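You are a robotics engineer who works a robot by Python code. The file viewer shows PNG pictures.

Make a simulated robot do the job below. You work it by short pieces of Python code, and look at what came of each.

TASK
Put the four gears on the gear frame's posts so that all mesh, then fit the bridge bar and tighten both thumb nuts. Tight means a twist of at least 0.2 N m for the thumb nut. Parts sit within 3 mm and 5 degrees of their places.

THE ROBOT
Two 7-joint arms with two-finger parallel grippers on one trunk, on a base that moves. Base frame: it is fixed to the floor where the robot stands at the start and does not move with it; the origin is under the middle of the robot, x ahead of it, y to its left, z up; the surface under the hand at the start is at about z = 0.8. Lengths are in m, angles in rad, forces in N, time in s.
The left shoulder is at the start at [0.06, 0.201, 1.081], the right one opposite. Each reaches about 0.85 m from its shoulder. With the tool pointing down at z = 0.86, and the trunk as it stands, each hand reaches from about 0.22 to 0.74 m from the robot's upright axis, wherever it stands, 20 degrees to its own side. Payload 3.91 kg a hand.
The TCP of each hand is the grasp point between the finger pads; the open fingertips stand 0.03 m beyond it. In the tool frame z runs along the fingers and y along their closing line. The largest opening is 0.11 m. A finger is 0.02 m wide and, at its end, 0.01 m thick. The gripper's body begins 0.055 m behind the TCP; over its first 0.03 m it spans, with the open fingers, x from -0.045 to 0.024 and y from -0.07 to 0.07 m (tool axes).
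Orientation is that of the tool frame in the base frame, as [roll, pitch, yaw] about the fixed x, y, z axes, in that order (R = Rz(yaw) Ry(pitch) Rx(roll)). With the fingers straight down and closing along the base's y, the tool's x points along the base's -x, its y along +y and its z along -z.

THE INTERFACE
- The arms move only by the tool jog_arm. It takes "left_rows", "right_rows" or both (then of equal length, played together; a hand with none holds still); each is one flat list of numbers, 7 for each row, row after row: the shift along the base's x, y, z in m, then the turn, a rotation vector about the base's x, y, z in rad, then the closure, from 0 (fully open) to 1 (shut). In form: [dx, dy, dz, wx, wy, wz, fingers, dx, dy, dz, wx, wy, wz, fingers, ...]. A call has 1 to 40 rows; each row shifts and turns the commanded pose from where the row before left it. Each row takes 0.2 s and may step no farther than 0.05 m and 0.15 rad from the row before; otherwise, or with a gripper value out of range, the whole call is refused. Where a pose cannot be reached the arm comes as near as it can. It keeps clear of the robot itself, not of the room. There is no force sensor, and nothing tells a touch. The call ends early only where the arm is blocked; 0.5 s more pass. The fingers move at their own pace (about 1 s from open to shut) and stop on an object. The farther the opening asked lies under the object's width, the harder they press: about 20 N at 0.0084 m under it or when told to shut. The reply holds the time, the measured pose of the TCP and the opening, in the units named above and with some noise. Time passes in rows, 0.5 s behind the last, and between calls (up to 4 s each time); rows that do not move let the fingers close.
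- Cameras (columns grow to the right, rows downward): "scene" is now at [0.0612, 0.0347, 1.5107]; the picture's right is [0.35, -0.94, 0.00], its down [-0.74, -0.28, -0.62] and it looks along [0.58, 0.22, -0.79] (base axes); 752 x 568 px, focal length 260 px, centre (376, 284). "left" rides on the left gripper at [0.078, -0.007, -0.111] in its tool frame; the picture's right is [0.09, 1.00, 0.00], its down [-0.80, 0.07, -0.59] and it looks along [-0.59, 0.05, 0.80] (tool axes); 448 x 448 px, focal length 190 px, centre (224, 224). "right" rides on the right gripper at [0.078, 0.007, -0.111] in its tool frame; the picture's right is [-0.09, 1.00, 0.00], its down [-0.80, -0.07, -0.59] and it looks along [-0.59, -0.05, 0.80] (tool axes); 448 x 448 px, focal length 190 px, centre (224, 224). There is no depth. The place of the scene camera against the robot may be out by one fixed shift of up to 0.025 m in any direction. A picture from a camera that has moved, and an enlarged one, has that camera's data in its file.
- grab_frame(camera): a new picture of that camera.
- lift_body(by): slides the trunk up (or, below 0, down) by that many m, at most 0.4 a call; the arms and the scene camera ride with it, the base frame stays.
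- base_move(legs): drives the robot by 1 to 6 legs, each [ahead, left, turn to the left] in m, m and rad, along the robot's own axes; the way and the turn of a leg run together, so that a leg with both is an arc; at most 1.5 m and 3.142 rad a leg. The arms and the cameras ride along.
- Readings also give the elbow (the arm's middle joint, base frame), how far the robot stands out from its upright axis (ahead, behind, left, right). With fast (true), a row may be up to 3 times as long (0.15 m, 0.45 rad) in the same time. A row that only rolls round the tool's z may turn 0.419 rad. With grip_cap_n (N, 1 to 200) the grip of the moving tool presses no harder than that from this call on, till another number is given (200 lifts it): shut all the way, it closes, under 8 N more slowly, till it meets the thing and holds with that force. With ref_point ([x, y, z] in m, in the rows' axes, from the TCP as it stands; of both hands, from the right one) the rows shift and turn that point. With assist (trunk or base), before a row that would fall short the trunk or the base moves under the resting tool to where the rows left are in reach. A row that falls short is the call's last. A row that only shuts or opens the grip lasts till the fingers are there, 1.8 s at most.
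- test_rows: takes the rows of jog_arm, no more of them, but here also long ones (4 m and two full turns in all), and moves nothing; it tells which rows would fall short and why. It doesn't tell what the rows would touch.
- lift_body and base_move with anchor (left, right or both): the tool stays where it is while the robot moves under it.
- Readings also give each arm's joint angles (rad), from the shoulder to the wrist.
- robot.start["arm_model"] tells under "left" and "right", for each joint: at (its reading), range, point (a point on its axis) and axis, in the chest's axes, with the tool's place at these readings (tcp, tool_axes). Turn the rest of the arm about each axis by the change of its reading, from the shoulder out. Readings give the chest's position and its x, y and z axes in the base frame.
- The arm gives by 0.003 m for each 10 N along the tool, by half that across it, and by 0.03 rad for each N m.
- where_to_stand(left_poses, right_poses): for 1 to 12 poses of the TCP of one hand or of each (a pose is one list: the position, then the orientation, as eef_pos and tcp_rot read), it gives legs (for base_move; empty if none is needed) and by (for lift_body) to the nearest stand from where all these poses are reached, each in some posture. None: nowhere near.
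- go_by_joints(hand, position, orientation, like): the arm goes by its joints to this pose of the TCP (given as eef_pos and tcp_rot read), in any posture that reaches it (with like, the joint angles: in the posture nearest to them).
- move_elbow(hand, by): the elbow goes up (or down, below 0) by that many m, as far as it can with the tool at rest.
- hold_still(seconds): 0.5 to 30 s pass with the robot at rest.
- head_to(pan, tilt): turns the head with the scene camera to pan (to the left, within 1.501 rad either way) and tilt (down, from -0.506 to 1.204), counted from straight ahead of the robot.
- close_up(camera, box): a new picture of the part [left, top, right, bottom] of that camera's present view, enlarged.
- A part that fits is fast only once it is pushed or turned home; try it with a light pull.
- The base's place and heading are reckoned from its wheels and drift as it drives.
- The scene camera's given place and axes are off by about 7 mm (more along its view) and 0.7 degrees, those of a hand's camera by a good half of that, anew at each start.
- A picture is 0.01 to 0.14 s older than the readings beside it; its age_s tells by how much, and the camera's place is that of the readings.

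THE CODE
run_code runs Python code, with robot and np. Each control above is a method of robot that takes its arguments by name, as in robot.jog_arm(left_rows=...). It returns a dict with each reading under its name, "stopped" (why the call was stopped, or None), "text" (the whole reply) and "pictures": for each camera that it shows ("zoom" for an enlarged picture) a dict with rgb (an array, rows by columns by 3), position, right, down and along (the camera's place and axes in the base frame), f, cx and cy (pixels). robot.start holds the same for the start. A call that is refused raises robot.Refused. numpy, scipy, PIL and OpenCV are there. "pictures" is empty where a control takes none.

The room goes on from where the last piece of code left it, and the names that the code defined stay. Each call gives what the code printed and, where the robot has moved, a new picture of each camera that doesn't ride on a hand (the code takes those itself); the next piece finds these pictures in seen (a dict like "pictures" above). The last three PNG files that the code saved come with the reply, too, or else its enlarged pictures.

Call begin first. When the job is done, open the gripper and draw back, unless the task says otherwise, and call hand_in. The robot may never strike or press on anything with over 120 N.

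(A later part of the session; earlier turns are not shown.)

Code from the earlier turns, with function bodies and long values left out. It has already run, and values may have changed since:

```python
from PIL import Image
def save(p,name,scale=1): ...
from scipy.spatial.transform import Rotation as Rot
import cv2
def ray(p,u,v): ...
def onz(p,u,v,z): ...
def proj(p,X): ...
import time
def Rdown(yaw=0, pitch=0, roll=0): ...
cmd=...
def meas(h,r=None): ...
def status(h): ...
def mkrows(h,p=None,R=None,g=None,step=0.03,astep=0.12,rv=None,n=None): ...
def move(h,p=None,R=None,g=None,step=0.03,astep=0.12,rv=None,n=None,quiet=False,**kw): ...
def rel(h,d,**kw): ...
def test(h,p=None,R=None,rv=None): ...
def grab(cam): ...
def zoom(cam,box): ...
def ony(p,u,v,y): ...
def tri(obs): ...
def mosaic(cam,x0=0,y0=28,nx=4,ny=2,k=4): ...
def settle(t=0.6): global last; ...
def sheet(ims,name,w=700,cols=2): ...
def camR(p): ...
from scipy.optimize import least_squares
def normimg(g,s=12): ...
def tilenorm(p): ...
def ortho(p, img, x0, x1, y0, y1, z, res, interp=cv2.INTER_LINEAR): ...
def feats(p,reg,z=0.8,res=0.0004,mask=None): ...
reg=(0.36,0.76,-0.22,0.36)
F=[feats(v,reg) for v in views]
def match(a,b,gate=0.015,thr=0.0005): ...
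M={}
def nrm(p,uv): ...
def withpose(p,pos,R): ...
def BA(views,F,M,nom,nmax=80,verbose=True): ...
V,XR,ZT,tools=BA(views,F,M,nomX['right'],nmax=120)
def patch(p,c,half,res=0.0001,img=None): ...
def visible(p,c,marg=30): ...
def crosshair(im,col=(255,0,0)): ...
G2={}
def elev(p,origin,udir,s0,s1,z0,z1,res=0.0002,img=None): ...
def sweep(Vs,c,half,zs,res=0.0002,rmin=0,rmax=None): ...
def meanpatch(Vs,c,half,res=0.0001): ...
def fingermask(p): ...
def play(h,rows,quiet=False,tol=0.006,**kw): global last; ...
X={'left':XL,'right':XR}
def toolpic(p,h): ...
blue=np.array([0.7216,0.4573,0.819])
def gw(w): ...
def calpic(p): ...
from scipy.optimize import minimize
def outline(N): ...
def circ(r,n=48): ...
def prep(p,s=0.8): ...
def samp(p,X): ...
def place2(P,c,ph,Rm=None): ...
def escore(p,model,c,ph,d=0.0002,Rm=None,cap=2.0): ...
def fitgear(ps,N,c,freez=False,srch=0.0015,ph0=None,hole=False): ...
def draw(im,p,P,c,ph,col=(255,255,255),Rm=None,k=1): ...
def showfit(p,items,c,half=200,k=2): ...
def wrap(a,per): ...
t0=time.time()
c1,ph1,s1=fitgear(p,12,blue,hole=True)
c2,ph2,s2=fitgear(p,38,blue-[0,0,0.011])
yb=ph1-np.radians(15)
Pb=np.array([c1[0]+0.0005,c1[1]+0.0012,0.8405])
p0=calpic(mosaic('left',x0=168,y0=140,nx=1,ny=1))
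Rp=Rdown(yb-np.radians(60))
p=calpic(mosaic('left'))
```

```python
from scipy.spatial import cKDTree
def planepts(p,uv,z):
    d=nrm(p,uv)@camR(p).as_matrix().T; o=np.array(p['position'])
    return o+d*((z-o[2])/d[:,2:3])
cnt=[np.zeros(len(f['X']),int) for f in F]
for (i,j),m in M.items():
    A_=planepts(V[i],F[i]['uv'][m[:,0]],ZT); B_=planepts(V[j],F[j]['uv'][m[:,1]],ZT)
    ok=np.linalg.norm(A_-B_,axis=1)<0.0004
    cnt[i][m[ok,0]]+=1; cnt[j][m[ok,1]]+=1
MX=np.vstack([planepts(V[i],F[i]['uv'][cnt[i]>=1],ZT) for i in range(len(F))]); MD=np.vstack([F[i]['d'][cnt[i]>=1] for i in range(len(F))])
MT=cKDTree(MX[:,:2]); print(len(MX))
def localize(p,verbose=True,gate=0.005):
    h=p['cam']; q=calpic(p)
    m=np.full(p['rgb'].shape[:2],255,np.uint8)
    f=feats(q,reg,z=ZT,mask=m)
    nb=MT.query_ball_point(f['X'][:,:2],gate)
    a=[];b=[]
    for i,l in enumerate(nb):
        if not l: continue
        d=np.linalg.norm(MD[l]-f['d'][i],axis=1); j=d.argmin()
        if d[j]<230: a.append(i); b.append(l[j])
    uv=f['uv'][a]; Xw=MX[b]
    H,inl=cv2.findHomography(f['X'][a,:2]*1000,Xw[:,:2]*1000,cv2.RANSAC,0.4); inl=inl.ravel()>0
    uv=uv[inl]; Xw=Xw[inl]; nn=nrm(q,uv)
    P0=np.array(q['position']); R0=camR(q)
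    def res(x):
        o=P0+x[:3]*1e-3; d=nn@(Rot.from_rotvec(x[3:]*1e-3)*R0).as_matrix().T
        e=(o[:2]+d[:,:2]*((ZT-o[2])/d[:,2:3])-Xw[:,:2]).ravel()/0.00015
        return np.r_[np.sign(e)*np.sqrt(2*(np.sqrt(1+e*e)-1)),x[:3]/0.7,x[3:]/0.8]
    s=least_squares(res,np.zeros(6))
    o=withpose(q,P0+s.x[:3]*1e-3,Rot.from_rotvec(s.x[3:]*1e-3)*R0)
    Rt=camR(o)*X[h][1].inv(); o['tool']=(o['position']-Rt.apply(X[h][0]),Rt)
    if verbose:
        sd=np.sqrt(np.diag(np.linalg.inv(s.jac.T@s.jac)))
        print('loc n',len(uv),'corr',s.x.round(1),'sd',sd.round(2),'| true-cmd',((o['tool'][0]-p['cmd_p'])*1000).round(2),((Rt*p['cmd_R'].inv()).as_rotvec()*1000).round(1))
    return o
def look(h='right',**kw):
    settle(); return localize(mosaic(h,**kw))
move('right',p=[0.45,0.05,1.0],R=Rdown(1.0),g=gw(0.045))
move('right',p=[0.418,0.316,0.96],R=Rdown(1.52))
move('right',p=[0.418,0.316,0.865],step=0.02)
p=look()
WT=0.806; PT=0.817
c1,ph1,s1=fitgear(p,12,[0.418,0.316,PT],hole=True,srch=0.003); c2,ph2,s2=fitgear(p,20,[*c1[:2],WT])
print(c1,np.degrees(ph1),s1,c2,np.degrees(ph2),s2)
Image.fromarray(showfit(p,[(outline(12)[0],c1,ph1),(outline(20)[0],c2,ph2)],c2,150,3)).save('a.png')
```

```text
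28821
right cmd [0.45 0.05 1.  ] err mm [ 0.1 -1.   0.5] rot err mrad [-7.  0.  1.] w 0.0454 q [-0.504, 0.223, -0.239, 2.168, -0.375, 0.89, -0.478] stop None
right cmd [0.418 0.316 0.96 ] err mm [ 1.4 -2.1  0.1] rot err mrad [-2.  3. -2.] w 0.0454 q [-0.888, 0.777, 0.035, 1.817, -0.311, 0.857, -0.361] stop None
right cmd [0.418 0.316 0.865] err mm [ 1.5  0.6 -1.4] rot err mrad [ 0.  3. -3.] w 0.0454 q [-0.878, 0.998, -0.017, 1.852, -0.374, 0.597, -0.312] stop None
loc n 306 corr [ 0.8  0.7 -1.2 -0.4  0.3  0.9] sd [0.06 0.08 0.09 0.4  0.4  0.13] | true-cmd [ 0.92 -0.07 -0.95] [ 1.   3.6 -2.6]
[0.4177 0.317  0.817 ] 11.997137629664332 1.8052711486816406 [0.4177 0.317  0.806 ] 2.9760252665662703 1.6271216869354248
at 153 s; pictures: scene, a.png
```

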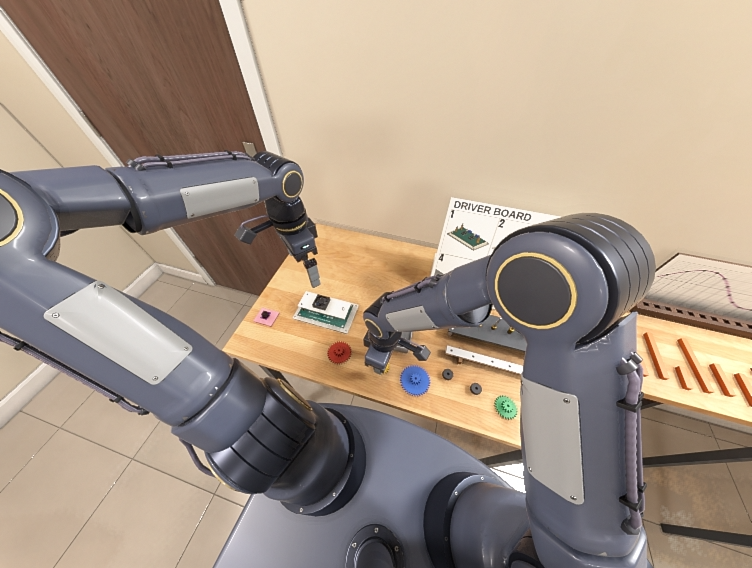

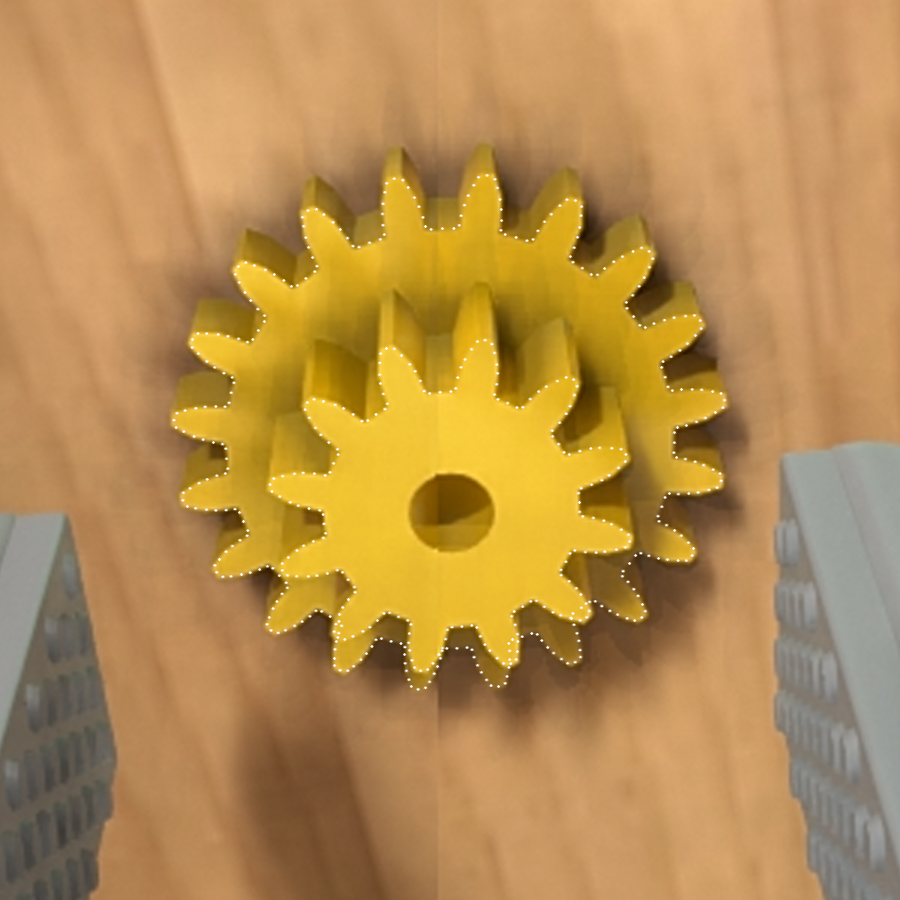

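```python
def corr(p,h='right'):
    return p['tool'][0]-p['cmd_p'],p['tool'][1]*p['cmd_R'].inv()
def ingrip(p,c,ph):
    # gear frame (origin: top centre of the pinion, z up, x at phase ph) in the tool frame
    P,R=p['tool']; return R.inv().apply(np.array(c)-P),R.inv()*Rot.from_rotvec([0,0,ph])
def fit6(p,N,c,Rg,phw,keep=None):
    # 6-dof fit of both outlines; c top centre, Rg gear frame with x along a pinion tooth, phw wheel phase in it
    m1=outline(12); hh=circ(0.0032); m1=(np.r_[m1[0],hh[0]],np.r_[m1[1],hh[1]]); m2=outline(N)
    def f(x):
        R=(Rot.from_rotvec(x[3:]*1e-3/(N*1e-3))*Rg); Rm=R.as_matrix(); cc=c+x[:3]*1e-3
        return -(escore(p,m1,cc,0,Rm=Rm)*len(m1[0])+escore(p,m2,cc-0.011*Rm[:,2],phw,Rm=Rm)*len(m2[0]))/(len(m1[0])+len(m2[0]))
    x=np.zeros(6)
    for s in (0.4,0.15):
        o=minimize(f,x,method='Nelder-Mead',options=dict(initial_simplex=np.vstack([x,x+s*np.eye(6)]),xatol=0.005,fatol=1e-5,maxfev=2000)); x=o.x
    return c+x[:3]*1e-3,Rot.from_rotvec(x[3:]*1e-3/(N*1e-3))*Rg,-o.fun
def grip_gear(p,c1,ph1,N,yaw):
    dp,dR=corr(p)
    tgt=np.array([c1[0],c1[1],WT+0.002+0.03])
    Rc=dR.inv()*Rdown(yaw)
    move('right',p=tgt-dp+[0,0,0.012],R=Rc,step=0.008,quiet=True)
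    p=look(); dp,dR=corr(p)
    move('right',p=tgt-dp,step=0.004,quiet=True); settle()
    move('right',g=1.0,grip_cap_n=25); 
    p=look(); status('right')
    a,pa,sa=fitgear(p,12,c1,hole=True); b,pb,sb=fitgear(p,N,[*a[:2],WT],srch=0.0005)
    print('gripped: pinion',a,np.degrees(pa),sa,'wheel',b,np.degrees(pb),sb)
    c,Rg,s=fit6(p,N,a,Rot.from_rotvec([0,0,pa]),pb-pa); print('6dof',(c-a)*1000,(Rg*Rot.from_rotvec([0,0,-pa])).as_rotvec()*1000,s)
    t,Rr=ingrip(p,a,pa); print('in tool',t*1000,'axis in tool',Rr.apply([0,0,1])*1000)
    return dict(N=N,t=t,R=Rr,phw=pb-pa,p0=p,bias=(p['tool'][1].inv().apply(c-a),Rg.inv()*Rot.from_rotvec([0,0,pa])))
def gearnow(p,H):
    P,R=p['tool']; return P+R.apply(H['t']),R*H['R']
def checkgear(p,H,update=False):
    c,Rg=gearnow(p,H)
    c2,Rg2,s=fit6(p,H['N'],c,Rg,H['phw'])
    c2=c2-p['tool'][1].apply(H['bias'][0]); Rg2=Rg2*H['bias'][1]
    print('slip mm',((c2-c)*1000).round(2),'mrad',((Rg2*Rg.inv()).as_rotvec()*1000).round(1),'score',round(s,2))
    if update:
        P,R=p['tool']; H['t']=R.inv().apply(c2-P); H['R']=R.inv()*Rg2
    return c2,Rg2
def gearitems(H,c,Rg):
    Rm=Rg.as_matrix()
    return [(outline(12)[0],c,0,(255,255,255),Rm),(outline(H['N'])[0],c-0.011*Rm[:,2],H['phw'],(255,255,255),Rm)]
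H=grip_gear(p,c1,ph1,20,np.radians(87))
rel('right',[0,0,0.02],step=0.006,quiet=True); rel('right',[0,0,0.06],step=0.02)
p=look(); c,Rg=checkgear(p,H)
Image.fromarray(showfit(p,gearitems(H,*gearnow(p,H)),c,150,3)).save('a.png')
```

```text
loc n 213 corr [-0.   0.4 -0.6 -0.5 -1.  -0.5] sd [0.06 0.08 0.1  0.46 0.47 0.17] | true-cmd [ 0.63 -0.76 -0.65] [ 4.3 -1.4 -3.1]
right cmd [0.4171 0.3178 0.8386] err mm [ 0.8 -2.8 -0.9] rot err mrad [ 1.  2. -3.] w 0.0256 q [-0.885, 1.065, -0.038, 1.848, -0.391, 0.527, -0.293] stop None
loc n 117 corr [ 0.7  1.4 -1.  -0.3 -0.2 -0.7] sd [0.09 0.13 0.13 0.74 0.7  0.45] | true-cmd [ 0.8  -1.15 -1.58] [ 1.   1.7 -4. ]
right cmd [0.4171 0.3178 0.8386] err mm [ 0.8 -2.9 -0.9] rot err mrad [ 1.  2. -3.] w 0.0256 q [-0.885, 1.065, -0.038, 1.848, -0.391, 0.527, -0.293] stop None
gripped: pinion [0.4181 0.3167 0.817 ] 11.909109537792565 1.6955281496047974 wheel [0.4181 0.3166 0.806 ] 2.926829310351892 0.9323557615280151
6dof [-0.0394 -0.2654  0.434 ] [-0.8804  1.8154  0.574 ] 1.2608600854873657
in tool [-0.0804 -0.1906 20.0684] axis in tool [  -0.0988   -1.8838 -999.9982]
right cmd [0.4171 0.3178 0.9186] err mm [ 0.9 -1.4 -0. ] rot err mrad [ 1.  2. -3.] w 0.0256 q [-0.885, 0.866, 0.019, 1.845, -0.347, 0.737, -0.328] stop None
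loc n 944 corr [-0.2  0.6 -1.3  0.  -0.6 -0.8] sd [0.04 0.05 0.06 0.2  0.22 0.08] | true-cmd [ 0.65 -1.2  -0.95] [ 1.4  1.9 -2.9]
slip mm [ 0.04  0.19 -0.36] mrad [-2.4  3.7  0.8] score 1.2
at 161 s; pictures: scene, a.png
```

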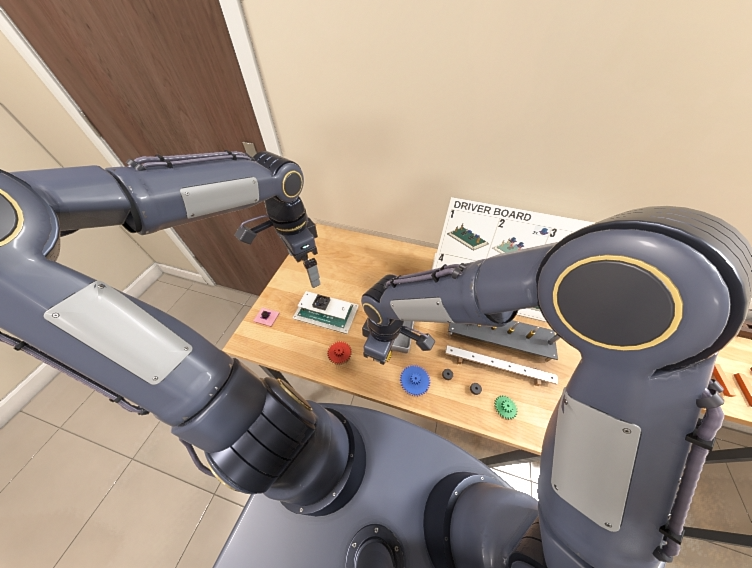

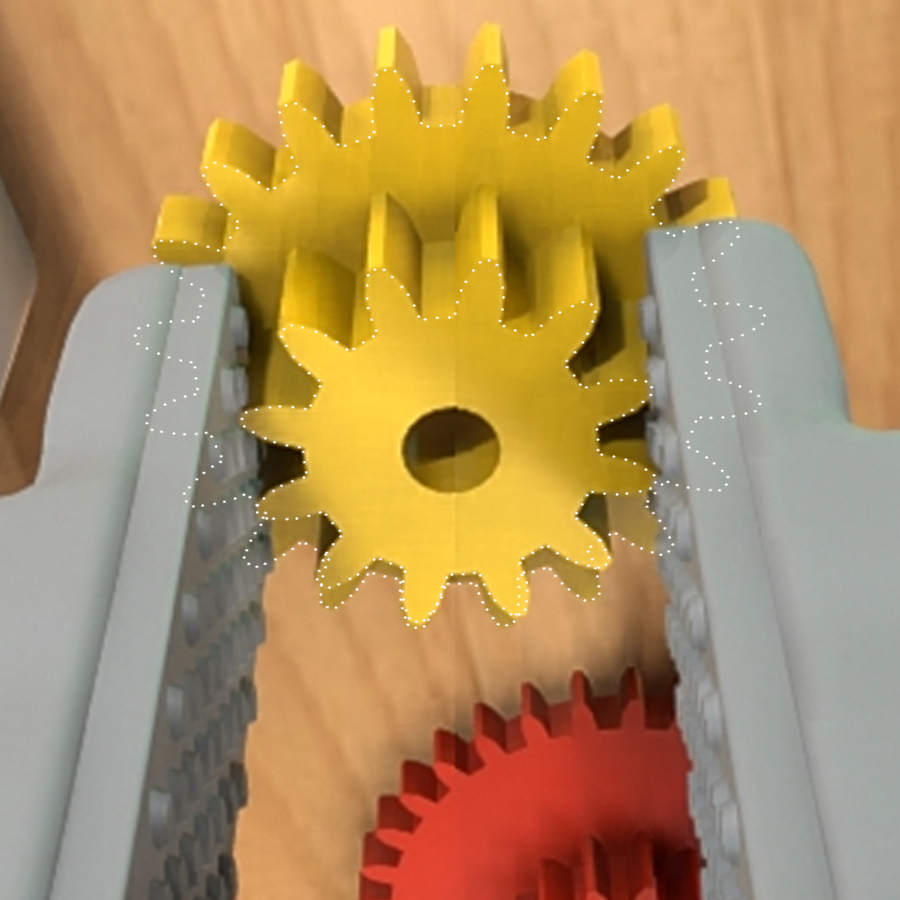

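```python
Vp=[V[i] for i in (0,1,3,5,6,11)]
cp,php,sp=fitgear(Vp,12,[*G2['pin'][:2],0.846],freez=True,srch=0.0005); print('drive pinion',cp,np.degrees(php),sp)
# straightened post line
line=np.array([G2[k][:2] for k in ['pin','P1','P2','P3','P4']]); 
POST={k:G2[k][:2].copy() for k in G2}
TIP=0.893; COL={'P1':0.837,'P2':0.846,'P3':0.855,'P4':0.864}
def mesh_err(cA,phA,cB,phB,N):
    th=np.arctan2(cB[1]-cA[1],cB[0]-cA[0])
    return wrap(12*(phA-th)+N*(phB-th-np.pi)-np.pi,2*np.pi)   # mm along the pitch circle
def yawof(R):
    x=R.apply([1,0,0]); return np.arctan2(x[1],x[0])
def plan_R(H,cA,phA,post,yaw):
    # tool attitude near this yaw with the gear upright and in phase
    Rg=Rdown(yaw)*H['R']; ph=yawof(Rg)
    e=mesh_err(cA,phA,post,ph+H['phw'],H['N'])
    return Rot.from_rotvec([0,0,ph-e/H['N']])*H['R'].inv()
def toolfor(H,Rt,post,zbot):
    return np.array([post[0],post[1],zbot+0.018])-Rt.apply(H['t'])
def report(p,H,post,cA=None,phA=None):
    c,Rg=gearnow(p,H); ax=Rg.apply([0,0,1]); b=c-0.018*ax
    s='bottom off mm %s top off %s zbot %.4f tilt %s'%(((b[:2]-post)*1000).round(2),((c[:2]-post)*1000).round(2),b[2],(ax[:2]*1000).round(1))
    if cA is not None: s+=' mesh err mm %.2f'%mesh_err(cA,phA,post,yawof(Rg)+H['phw'],H['N'])
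    print(s); return b,ax
Rt=plan_R(H,cp,php,POST['P1'],-1.50); print(np.degrees(yawof(Rt*Rdown().inv())))
move('right',p=[0.47,0.2,0.99],R=Rdown(1.0),quiet=True)
move('right',p=[0.56,0.10,0.99],R=Rdown(-0.3),quiet=True)
move('right',p=toolfor(H,Rt,POST['P1'],TIP+0.04),R=Rt,quiet=True)
move('right',p=toolfor(H,Rt,POST['P1'],TIP+0.012),step=0.01)
p=look(); checkgear(p,H); report(p,H,POST['P1'],cp,php)
im=p['rgb'].copy()
for k in G2:
    u,v=proj(p,G2[k]); cv2.circle(im,(int(u),int(v)),3,(255,0,0),1)
draw(im,p,outline(12)[0],cp,php)
Image.fromarray(im[:,448:1344]).save('a.png')
```

```text
drive pinion [0.6174 0.1252 0.8463] 3.9972601050397527 1.8460839589436848
-82.50559552134915
right cmd [0.62   0.0934 0.9431] err mm [ 2.6 -2.6 -0.8] rot err mrad [-1.  2.  2.] w 0.0256 q [-0.709, 0.883, -0.745, 1.578, 0.26, 0.913, 1.428] stop None
loc n 1136 corr [ 0.2  1.9 -0.6  0.   0.9 -1.1] sd [0.04 0.03 0.03 0.09 0.12 0.06] | true-cmd [ 1.11 -1.69 -0.5 ] [-2.3 -0.   2.7]
slip mm [ 0.03 -0.08 -0.15] mrad [-3.2  7.9 -3.1] score 1.32
bottom off mm [ 1.11 -1.78] top off [ 1.11 -1.74] zbot 0.9045 tilt [-0.   2.3] mesh err mm 0.05
at 169 s; pictures: scene, a.png
```

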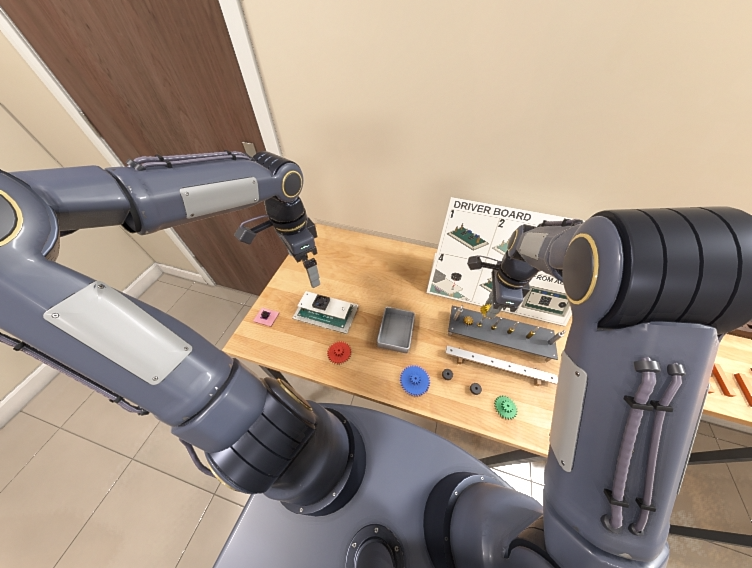

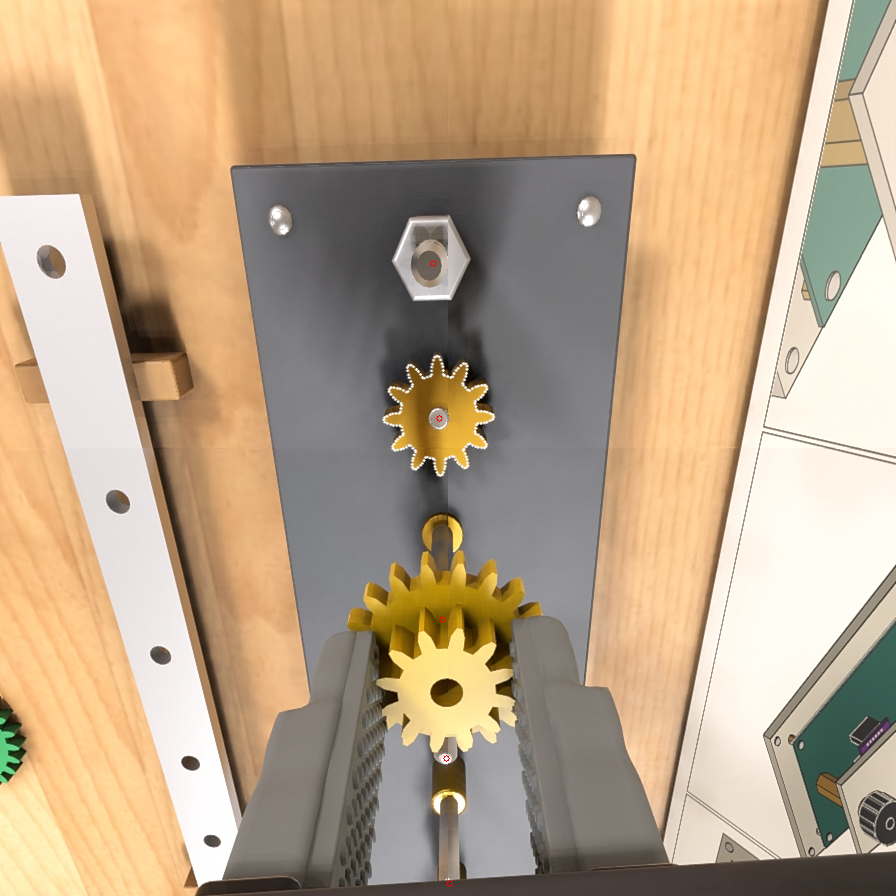

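```python
def servo(p,H,Rt,post,zbot,gain=1.0,step=0.004,rot=True):
    dp,dR=corr(p)
    Rc=dR.inv()*Rt if rot else cmd['right']['R']
    Rtrue=dR*Rc
    tgt=toolfor(H,Rtrue,post,zbot)
    cur=cmd['right']['p']
    new=tgt-dp; new[:2]=cur[:2]+gain*(new[:2]-cur[:2])
    move('right',p=new,R=Rc,step=step,quiet=True)
    return look()
for zb in (0.007,0.004,0.002):
    p=servo(p,H,Rt,POST['P1'],TIP+zb); report(p,H,POST['P1'],cp,php)
```

```text
loc n 1018 corr [-0.2  0.5 -0.2  1.5  0.3 -0.2] sd [0.04 0.04 0.04 0.11 0.13 0.08] | true-cmd [ 1.63 -1.29 -0.11] [-5.3  0.9 -3.5]
bottom off mm [0.49 0.28] top off [0.5  0.34] zbot 0.9004 tilt [1. 3.] mesh err mm -0.12
loc n 1041 corr [-0.3  0.7 -0.9  0.1 -1.4 -1.3] sd [0.03 0.03 0.02 0.09 0.11 0.06] | true-cmd [ 1.69 -1.88 -0.4 ] [-1.1  6.  -0.9]
bottom off mm [-0.13 -0.43] top off [-0.04 -0.5 ] zbot 0.8967 tilt [ 5.1 -4.2] mesh err mm 0.05
loc n 1019 corr [ 0.6  0.  -0.2 -0.3  0.2 -1.4] sd [0.03 0.03 0.02 0.09 0.11 0.06] | true-cmd [ 1.46 -1.8  -0.31] [-2.9  0.7  1.6]
bottom off mm [-0.03  0.01] top off [-0.12  0.04] zbot 0.8951 tilt [-5.3  1.7] mesh err mm 0.05
at 173 s; pictures: scene, 494_zoom.png, 495_zoom.png, 496_zoom.png
```

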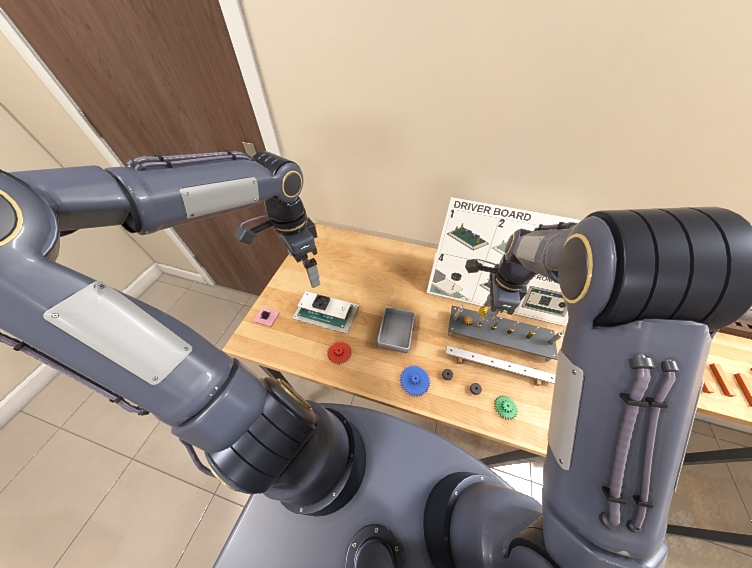

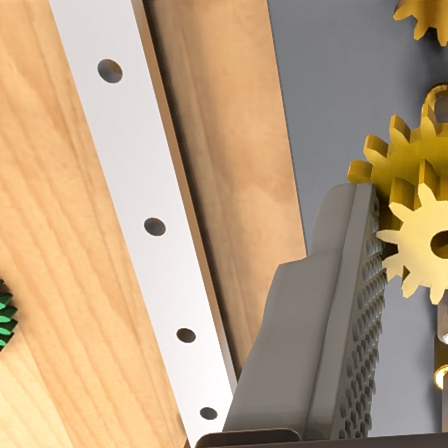

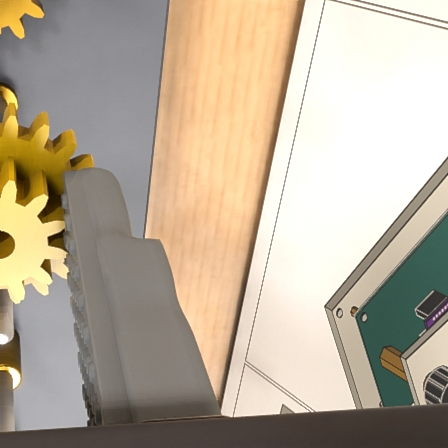

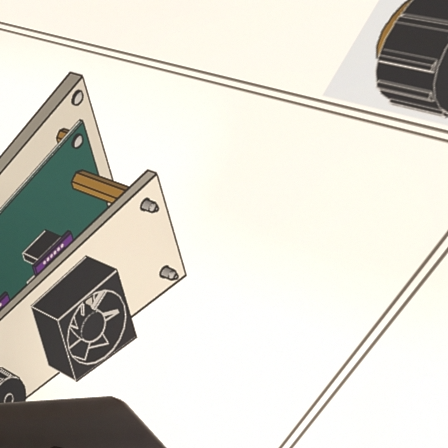

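```python
ims=[]
for zb in (-0.003,-0.010,-0.022):
    p=servo(p,H,Rt,POST['P1'],TIP+zb,gain=0.5,step=0.002,rot=False); report(p,H,POST['P1'],cp,php); c,Rg=checkgear(p,H)
    ims.append(showfit(p,gearitems(H,*gearnow(p,H)),c,140,2))
    if np.linalg.norm(c-gearnow(p,H)[0])>0.0012 or abs(corr(p)[0][2])>0.002: print('halt'); break
Image.fromarray(np.hstack(ims)).save('a.png')
```

```text
loc n 904 corr [ 0.5  1.  -0.5 -0.4  0.3 -0.8] sd [0.04 0.03 0.02 0.1  0.12 0.06] | true-cmd [ 1.1  -2.17 -0.93] [-2.7  0.8  1.6]
bottom off mm [-0.34 -0.37] top off [-0.43 -0.35] zbot 0.8894 tilt [-5.2  1.5] mesh err mm 0.05
slip mm [0.01 0.02 0.07] mrad [-1.   4.8 -2.8] score 1.33
loc n 932 corr [ 0.1  1.1 -0.4  0.4 -0.3  0.4] sd [0.03 0.03 0.02 0.1  0.11 0.06] | true-cmd [ 1.3  -2.36 -0.72] [-2.6  2.3  1.6]
bottom off mm [ 0.03 -0.39] top off [-0.04 -0.37] zbot 0.8832 tilt [-3.8  1.5] mesh err mm 0.05
slip mm [-0.02  0.09  0.15] mrad [-4.2  1.6 -1.7] score 1.34
loc n 763 corr [-0.4  1.1 -0.5 -0.8 -0.1 -1.3] sd [0.04 0.05 0.05 0.15 0.14 0.1 ] | true-cmd [ 1.31 -2.38 -0.05] [-2.6  1.6  1.8]
bottom off mm [ 0.08 -0.22] top off [ 0.   -0.19] zbot 0.8717 tilt [-4.4  1.5] mesh err mm 0.05
slip mm [ 0.02 -0.12 -0.21] mrad [-3.9  7.6 -3.8] score 1.34
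at 178 s; pictures: scene, a.png
```

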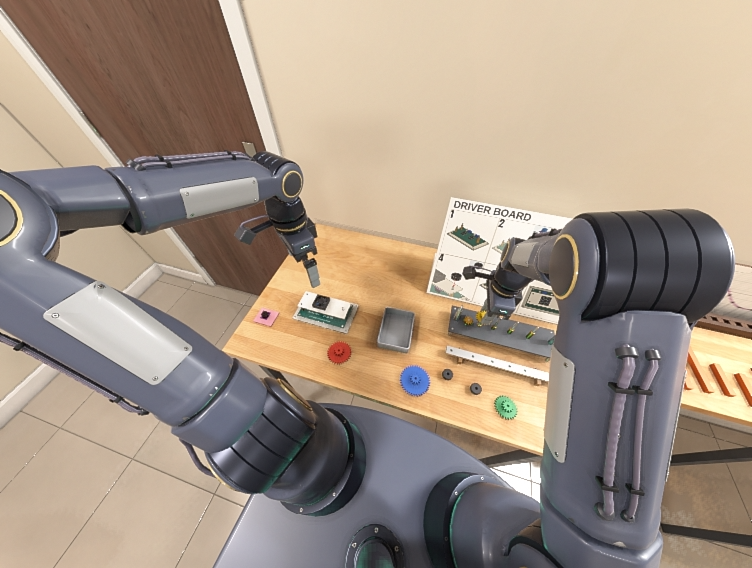

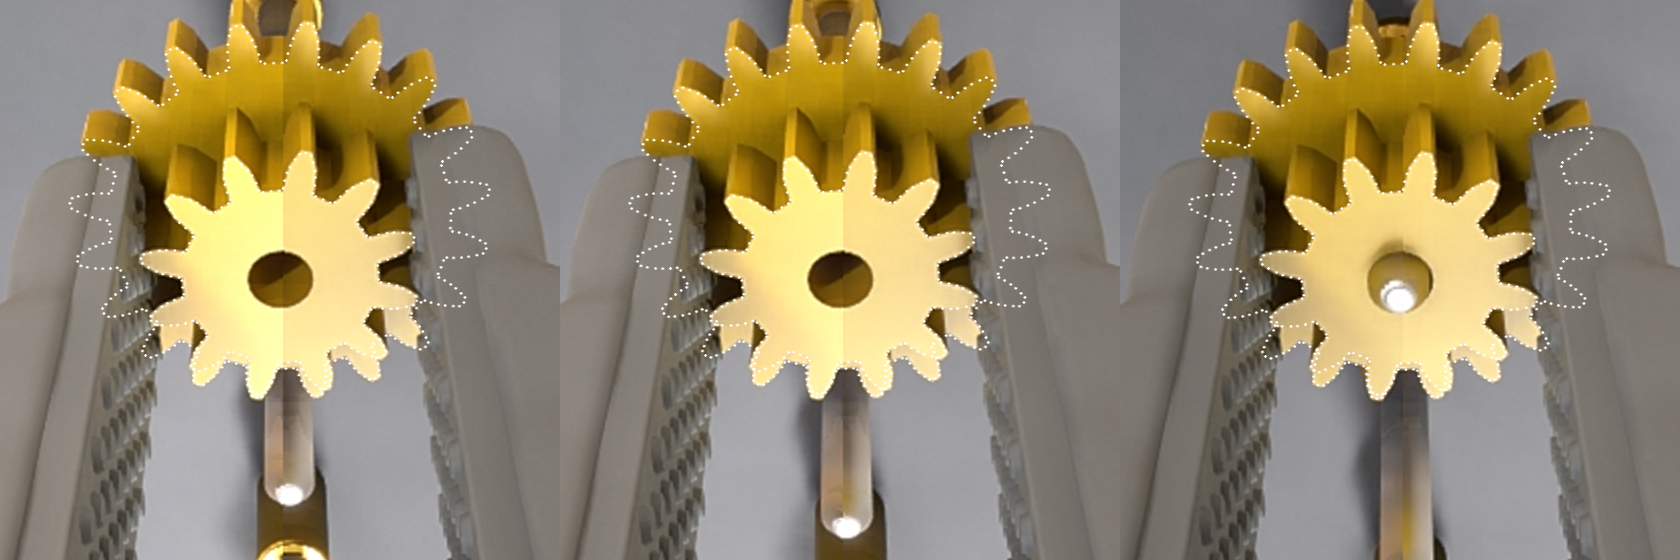

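```python
def descend(p,H,post,zbs,cA,phA):
    ims=[]
    for zb in zbs:
        p=servo(p,H,None,post,zb,gain=0.5,step=0.002,rot=False); b,ax=report(p,H,post,cA,phA); c,Rg=checkgear(p,H)
        it=gearitems(H,*gearnow(p,H))
        ims.append(showfit(p,[],(np.array(c)*0.6+np.array(cA)*0.4),140,2))
        if np.linalg.norm(c-gearnow(p,H)[0])>0.0012 or b[2]-zb>0.0015: print('halt'); break
    Image.fromarray(np.hstack(ims)).save('a.png')
    return p
p=descend(p,H,POST['P1'],[0.850,0.8435,0.8385],cp,php)
```

```text
loc n 555 corr [-0.4  0.3 -0.8 -0.3  0.2 -1.2] sd [0.04 0.05 0.04 0.17 0.15 0.11] | true-cmd [ 1.33 -2.49 -1.14] [-2.3  2.3  1.9]
bottom off mm [ 0.07 -0.23] top off [ 0.   -0.21] zbot 0.8489 tilt [-3.7  1.2] mesh err mm 0.06
slip mm [ 0.   -0.12 -0.25] mrad [-0.5  6.5 -4.5] score 1.27
loc n 566 corr [ 0.5  0.8 -0.7 -0.9 -1.1  0.5] sd [0.04 0.04 0.03 0.17 0.13 0.09] | true-cmd [ 1.22 -2.25 -0.12] [-4.3  0.9  1.6]
bottom off mm [0.01 0.04] top off [-0.08  0.1 ] zbot 0.8445 tilt [-5.1  3.2] mesh err mm 0.05
slip mm [ 0.   -0.13 -0.29] mrad [-2.1  6.  -3.9] score 1.28
loc n 514 corr [-0.1  1.1 -0.4  0.7 -0.2 -1.2] sd [0.04 0.05 0.03 0.19 0.14 0.1 ] | true-cmd [ 1.11 -2.13 -0.6 ] [-3.8  1.3  1.9]
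bottom off mm [-0.06  0.14] top off [-0.15  0.18] zbot 0.8380 tilt [-4.7  2.6] mesh err mm 0.06
slip mm [-0.   -0.07 -0.17] mrad [-3.1  6.6 -4.1] score 1.28
at 185 s; pictures: scene, a.png
```

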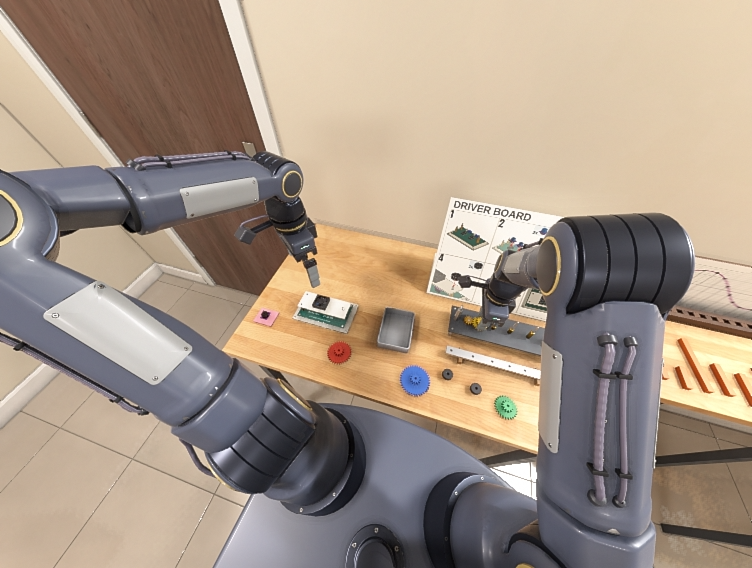

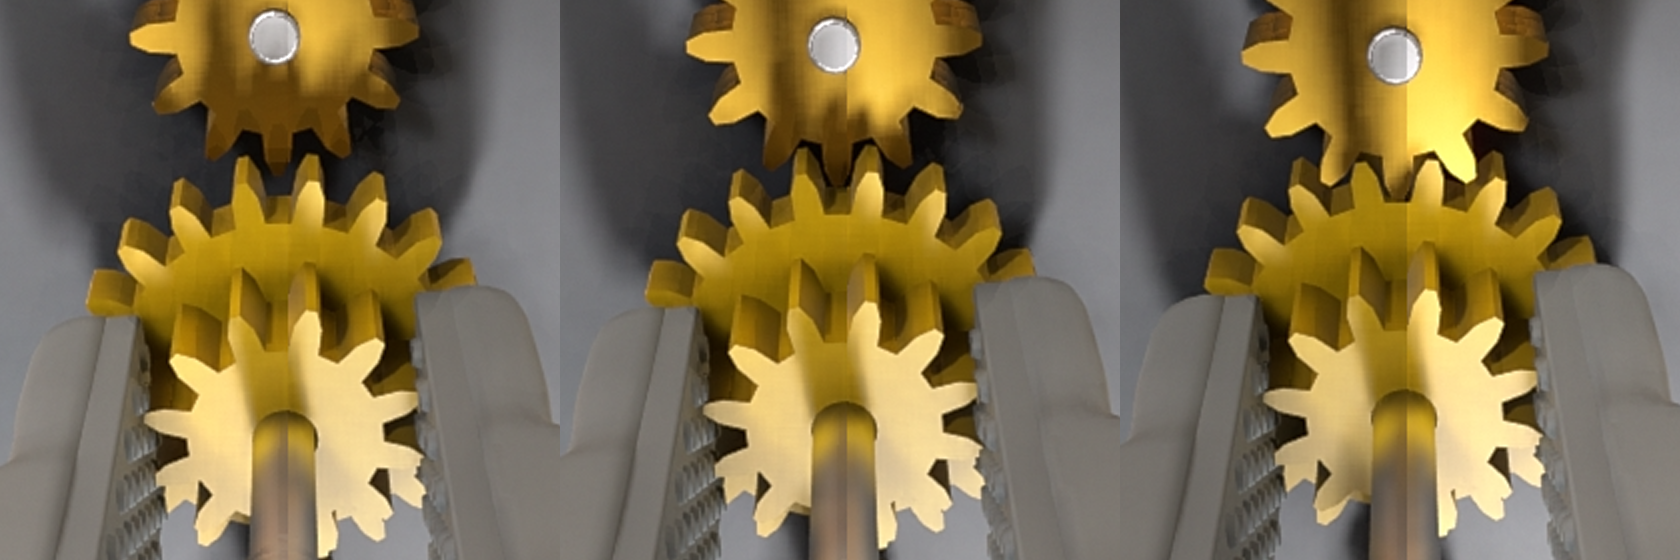

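```python
def release_and_check(N,post,zb):
    rel('right',[0,0,-0.0012],quiet=True); settle()
    move('right',g=gw(0.042),quiet=True); settle()
    rel('right',[0,0,0.02],step=0.008,quiet=True)
    p1=look()
    move('right',p=[cmd['right']['p'][0],cmd['right']['p'][1],0.955],step=0.015,quiet=True)
    rel('right',[0,-0.03,0.0],quiet=True)
    p2=look()
    a,pa,sa=fitgear([p1,p2],12,[*post,zb+0.018],freez=True,srch=0.0005); b,pb,sb=fitgear([p1,p2],N,[*post,a[2]-0.011],freez=True,srch=0.0005)
    print('pinion',a,np.degrees(pa),sa,'wheel',b,np.degrees(pb),sb)
    Image.fromarray(showfit(p2,[(outline(12)[0],a,pa),(outline(N)[0],b,pb)],b,220,2)).save('a.png')
    return a,pa,b,pb
Y=release_and_check(20,POST['P1'],0.837)
```

```text
loc n 648 corr [-0.4 -0.4 -0.8 -0.5 -1.7  1. ] sd [0.04 0.04 0.03 0.14 0.13 0.08] | true-cmd [ 1.65 -1.77 -0.22] [-4.8  2.2  1.5]
loc n 1275 corr [-0.4 -0.1  0.1 -1.2 -1.2 -0.1] sd [0.04 0.03 0.03 0.08 0.12 0.05] | true-cmd [ 1.49 -1.89 -0.96] [-4.9  2.3  1.5]
pinion [0.6198 0.0935 0.8564] 22.866909216188834 1.6242799758911133 wheel [0.6198 0.0935 0.8455] 13.944594946271568 1.8640620708465576
at 191 s; pictures: scene, a.png
```

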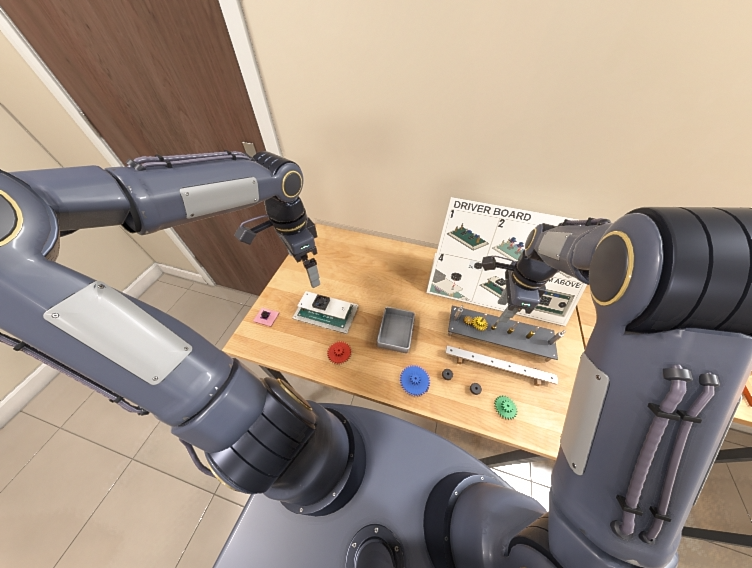

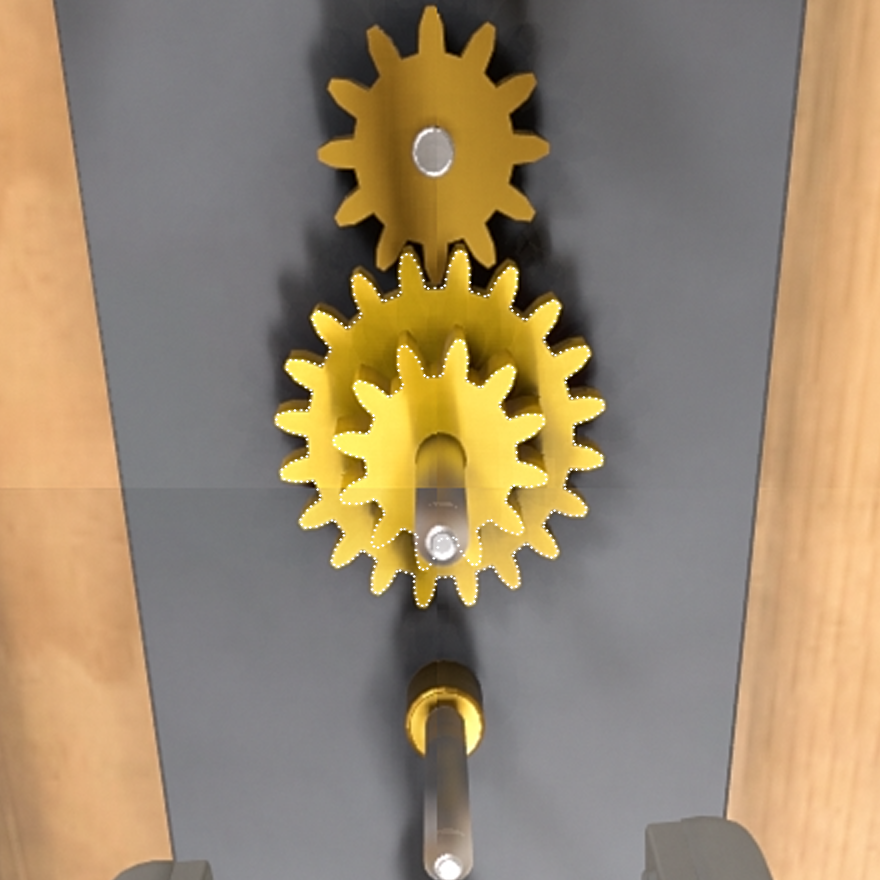

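```python
COL={'P1':0.8383,'P2':0.8473,'P3':0.8563,'P4':0.8653}
green=np.array([0.4308,-0.0047,PT])
move('right',p=[0.56,0.03,0.98],g=gw(0.045),quiet=True)
test('right',p=[*green[:2],0.84],R=Rdown(-1.1))
move('right',p=[*green[:2],0.95],R=Rdown(-1.1))
move('right',p=[*green[:2],0.865],step=0.02)
p=look()
c1,ph1,s1=fitgear(p,12,green,hole=True,srch=0.003); c2,ph2,s2=fitgear(p,26,[*c1[:2],WT])
print(c1,np.degrees(ph1),s1,c2,np.degrees(ph2),s2)
Image.fromarray(showfit(p,[(outline(12)[0],c1,ph1),(outline(26)[0],c2,ph2)],c2,150,3)).save('a.png')
```

```text
every row is in reach
right cmd [ 0.4308 -0.0047  0.95  ] err mm [ 0.3 -2.1 -1. ] rot err mrad [ 2.  1. -2.] w 0.0445 q [-0.869, 0.353, -0.942, 2.299, -0.11, 0.618, 1.148] stop None
right cmd [ 0.4308 -0.0047  0.865 ] err mm [ 1.3 -3.1 -1.4] rot err mrad [ 1.  2. -2.] w 0.0445 q [-0.494, 0.627, -0.66, 2.33, 0.072, 0.272, 0.969] stop None
loc n 493 corr [ 0.   0.6 -0.  -0.7  0.7 -0.6] sd [0.06 0.07 0.03 0.36 0.32 0.12] | true-cmd [ 1.27 -2.73 -1.37] [ 1.3  1.9 -1.8]
[ 0.4309 -0.0048  0.817 ] 19.697801113989694 1.607975721359253 [ 0.4309 -0.0048  0.806 ] 5.8645895950050395 1.6708014011383057
at 196 s; pictures: scene, a.png
```

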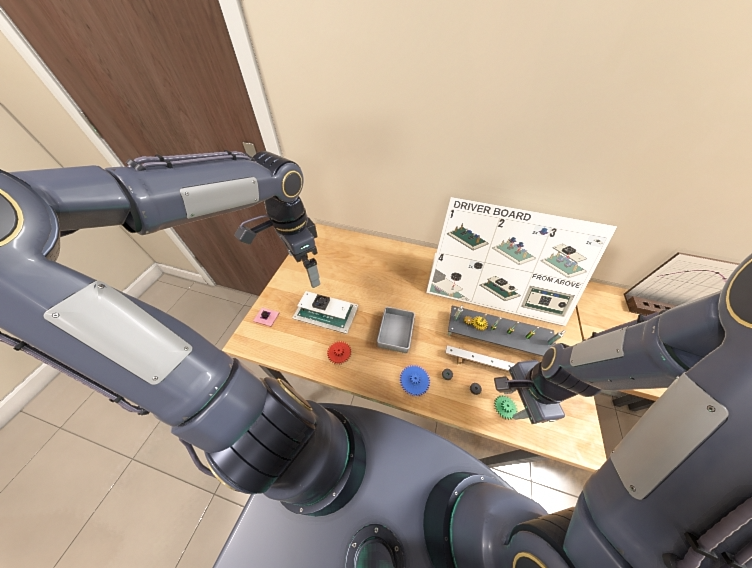

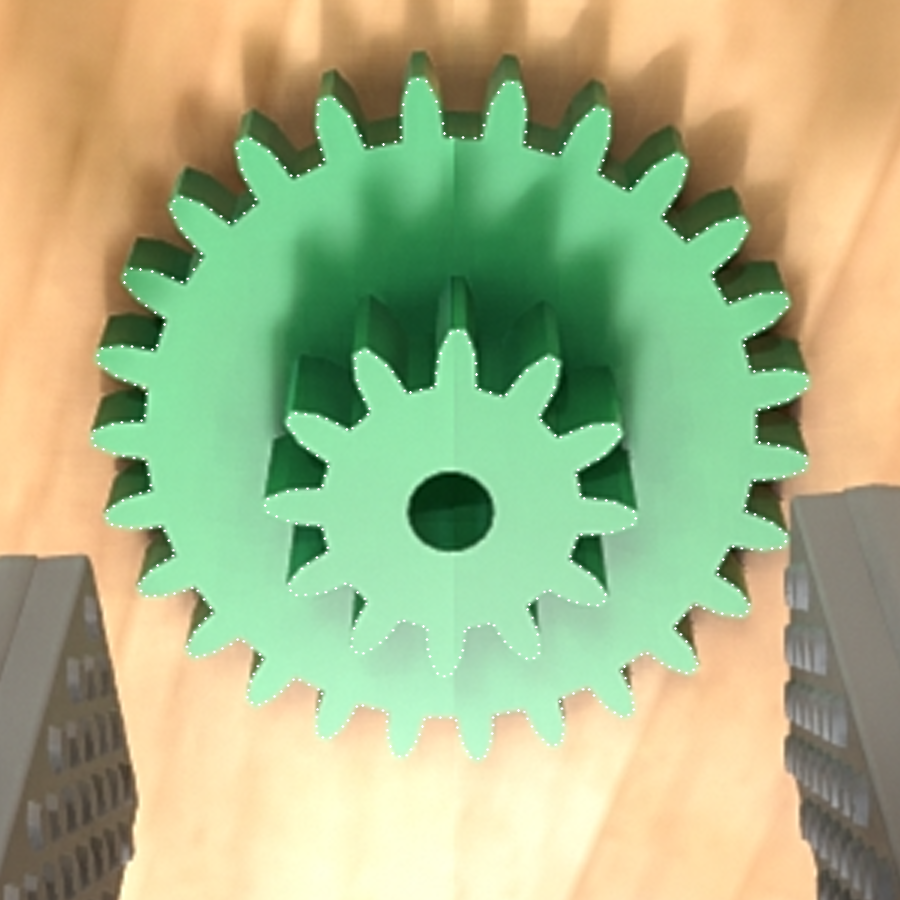

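```python
def gripyaw(ph1,near): 
    y=ph1-np.radians(15); return near+wrap(y-near,np.radians(30))
H=grip_gear(p,c1,ph1,26,gripyaw(ph1,-1.0))
rel('right',[0,0,0.02],step=0.006,quiet=True); rel('right',[0,0,0.08],step=0.02)
p=look(); c,Rg=checkgear(p,H)
Image.fromarray(showfit(p,gearitems(H,*gearnow(p,H)),c,150,3)).save('a.png')
```

```text
loc n 528 corr [ 0.4  0.6  0.3 -1.1  0.9  0.1] sd [0.05 0.05 0.03 0.28 0.31 0.11] | true-cmd [ 1.41 -1.84 -0.78] [ 0.4  6.4 -0.2]
right cmd [ 0.4295 -0.0029  0.8388] err mm [ 0.8 -3.2 -0.9] rot err mrad [ 3.  1. -1.] w 0.0259 q [-0.396, 0.703, -0.565, 2.332, 0.035, 0.168, 0.874] stop None
loc n 575 corr [-0.7  0.6 -0.2 -0.6 -0.1 -0.1] sd [0.05 0.04 0.03 0.26 0.31 0.11] | true-cmd [ 0.54 -1.98 -0.63] [ 2.2  0.3 -0.4]
right cmd [ 0.4295 -0.0029  0.8388] err mm [ 0.8 -3.2 -0.9] rot err mrad [ 3.  1. -1.] w 0.0259 q [-0.396, 0.703, -0.565, 2.332, 0.035, 0.168, 0.874] stop None
gripped: pinion [ 0.4302 -0.0054  0.817 ] 19.674005386227723 1.5524744987487793 wheel [ 0.4301 -0.0054  0.806 ] 5.741916321975259 1.0421421527862549
6dof [-0.2309  0.339   0.6976] [ 2.3647 -4.1952  1.6363] 1.2410486936569214
in tool [-0.5106 -0.184  21.1551] axis in tool [  -0.1241    1.7829 -999.9984]
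right cmd [ 0.4295 -0.0029  0.9388] err mm [ 1.2 -1.7 -0.3] rot err mrad [ 3.  1. -1.] w 0.0259 q [-0.806, 0.377, -0.88, 2.313, -0.113, 0.569, 1.021] stop None
loc n 835 corr [-0.5  0.5 -0.2  0.  -0.9  0.4] sd [0.09 0.05 0.03 0.19 0.34 0.06] | true-cmd [ 0.48 -1.66 -0.63] [ 1.9 -0.1 -0.5]
slip mm [0.03 0.   0.02] mrad [-2.1  2.5 -0.3] score 1.24
at 204 s; pictures: scene, a.png
```

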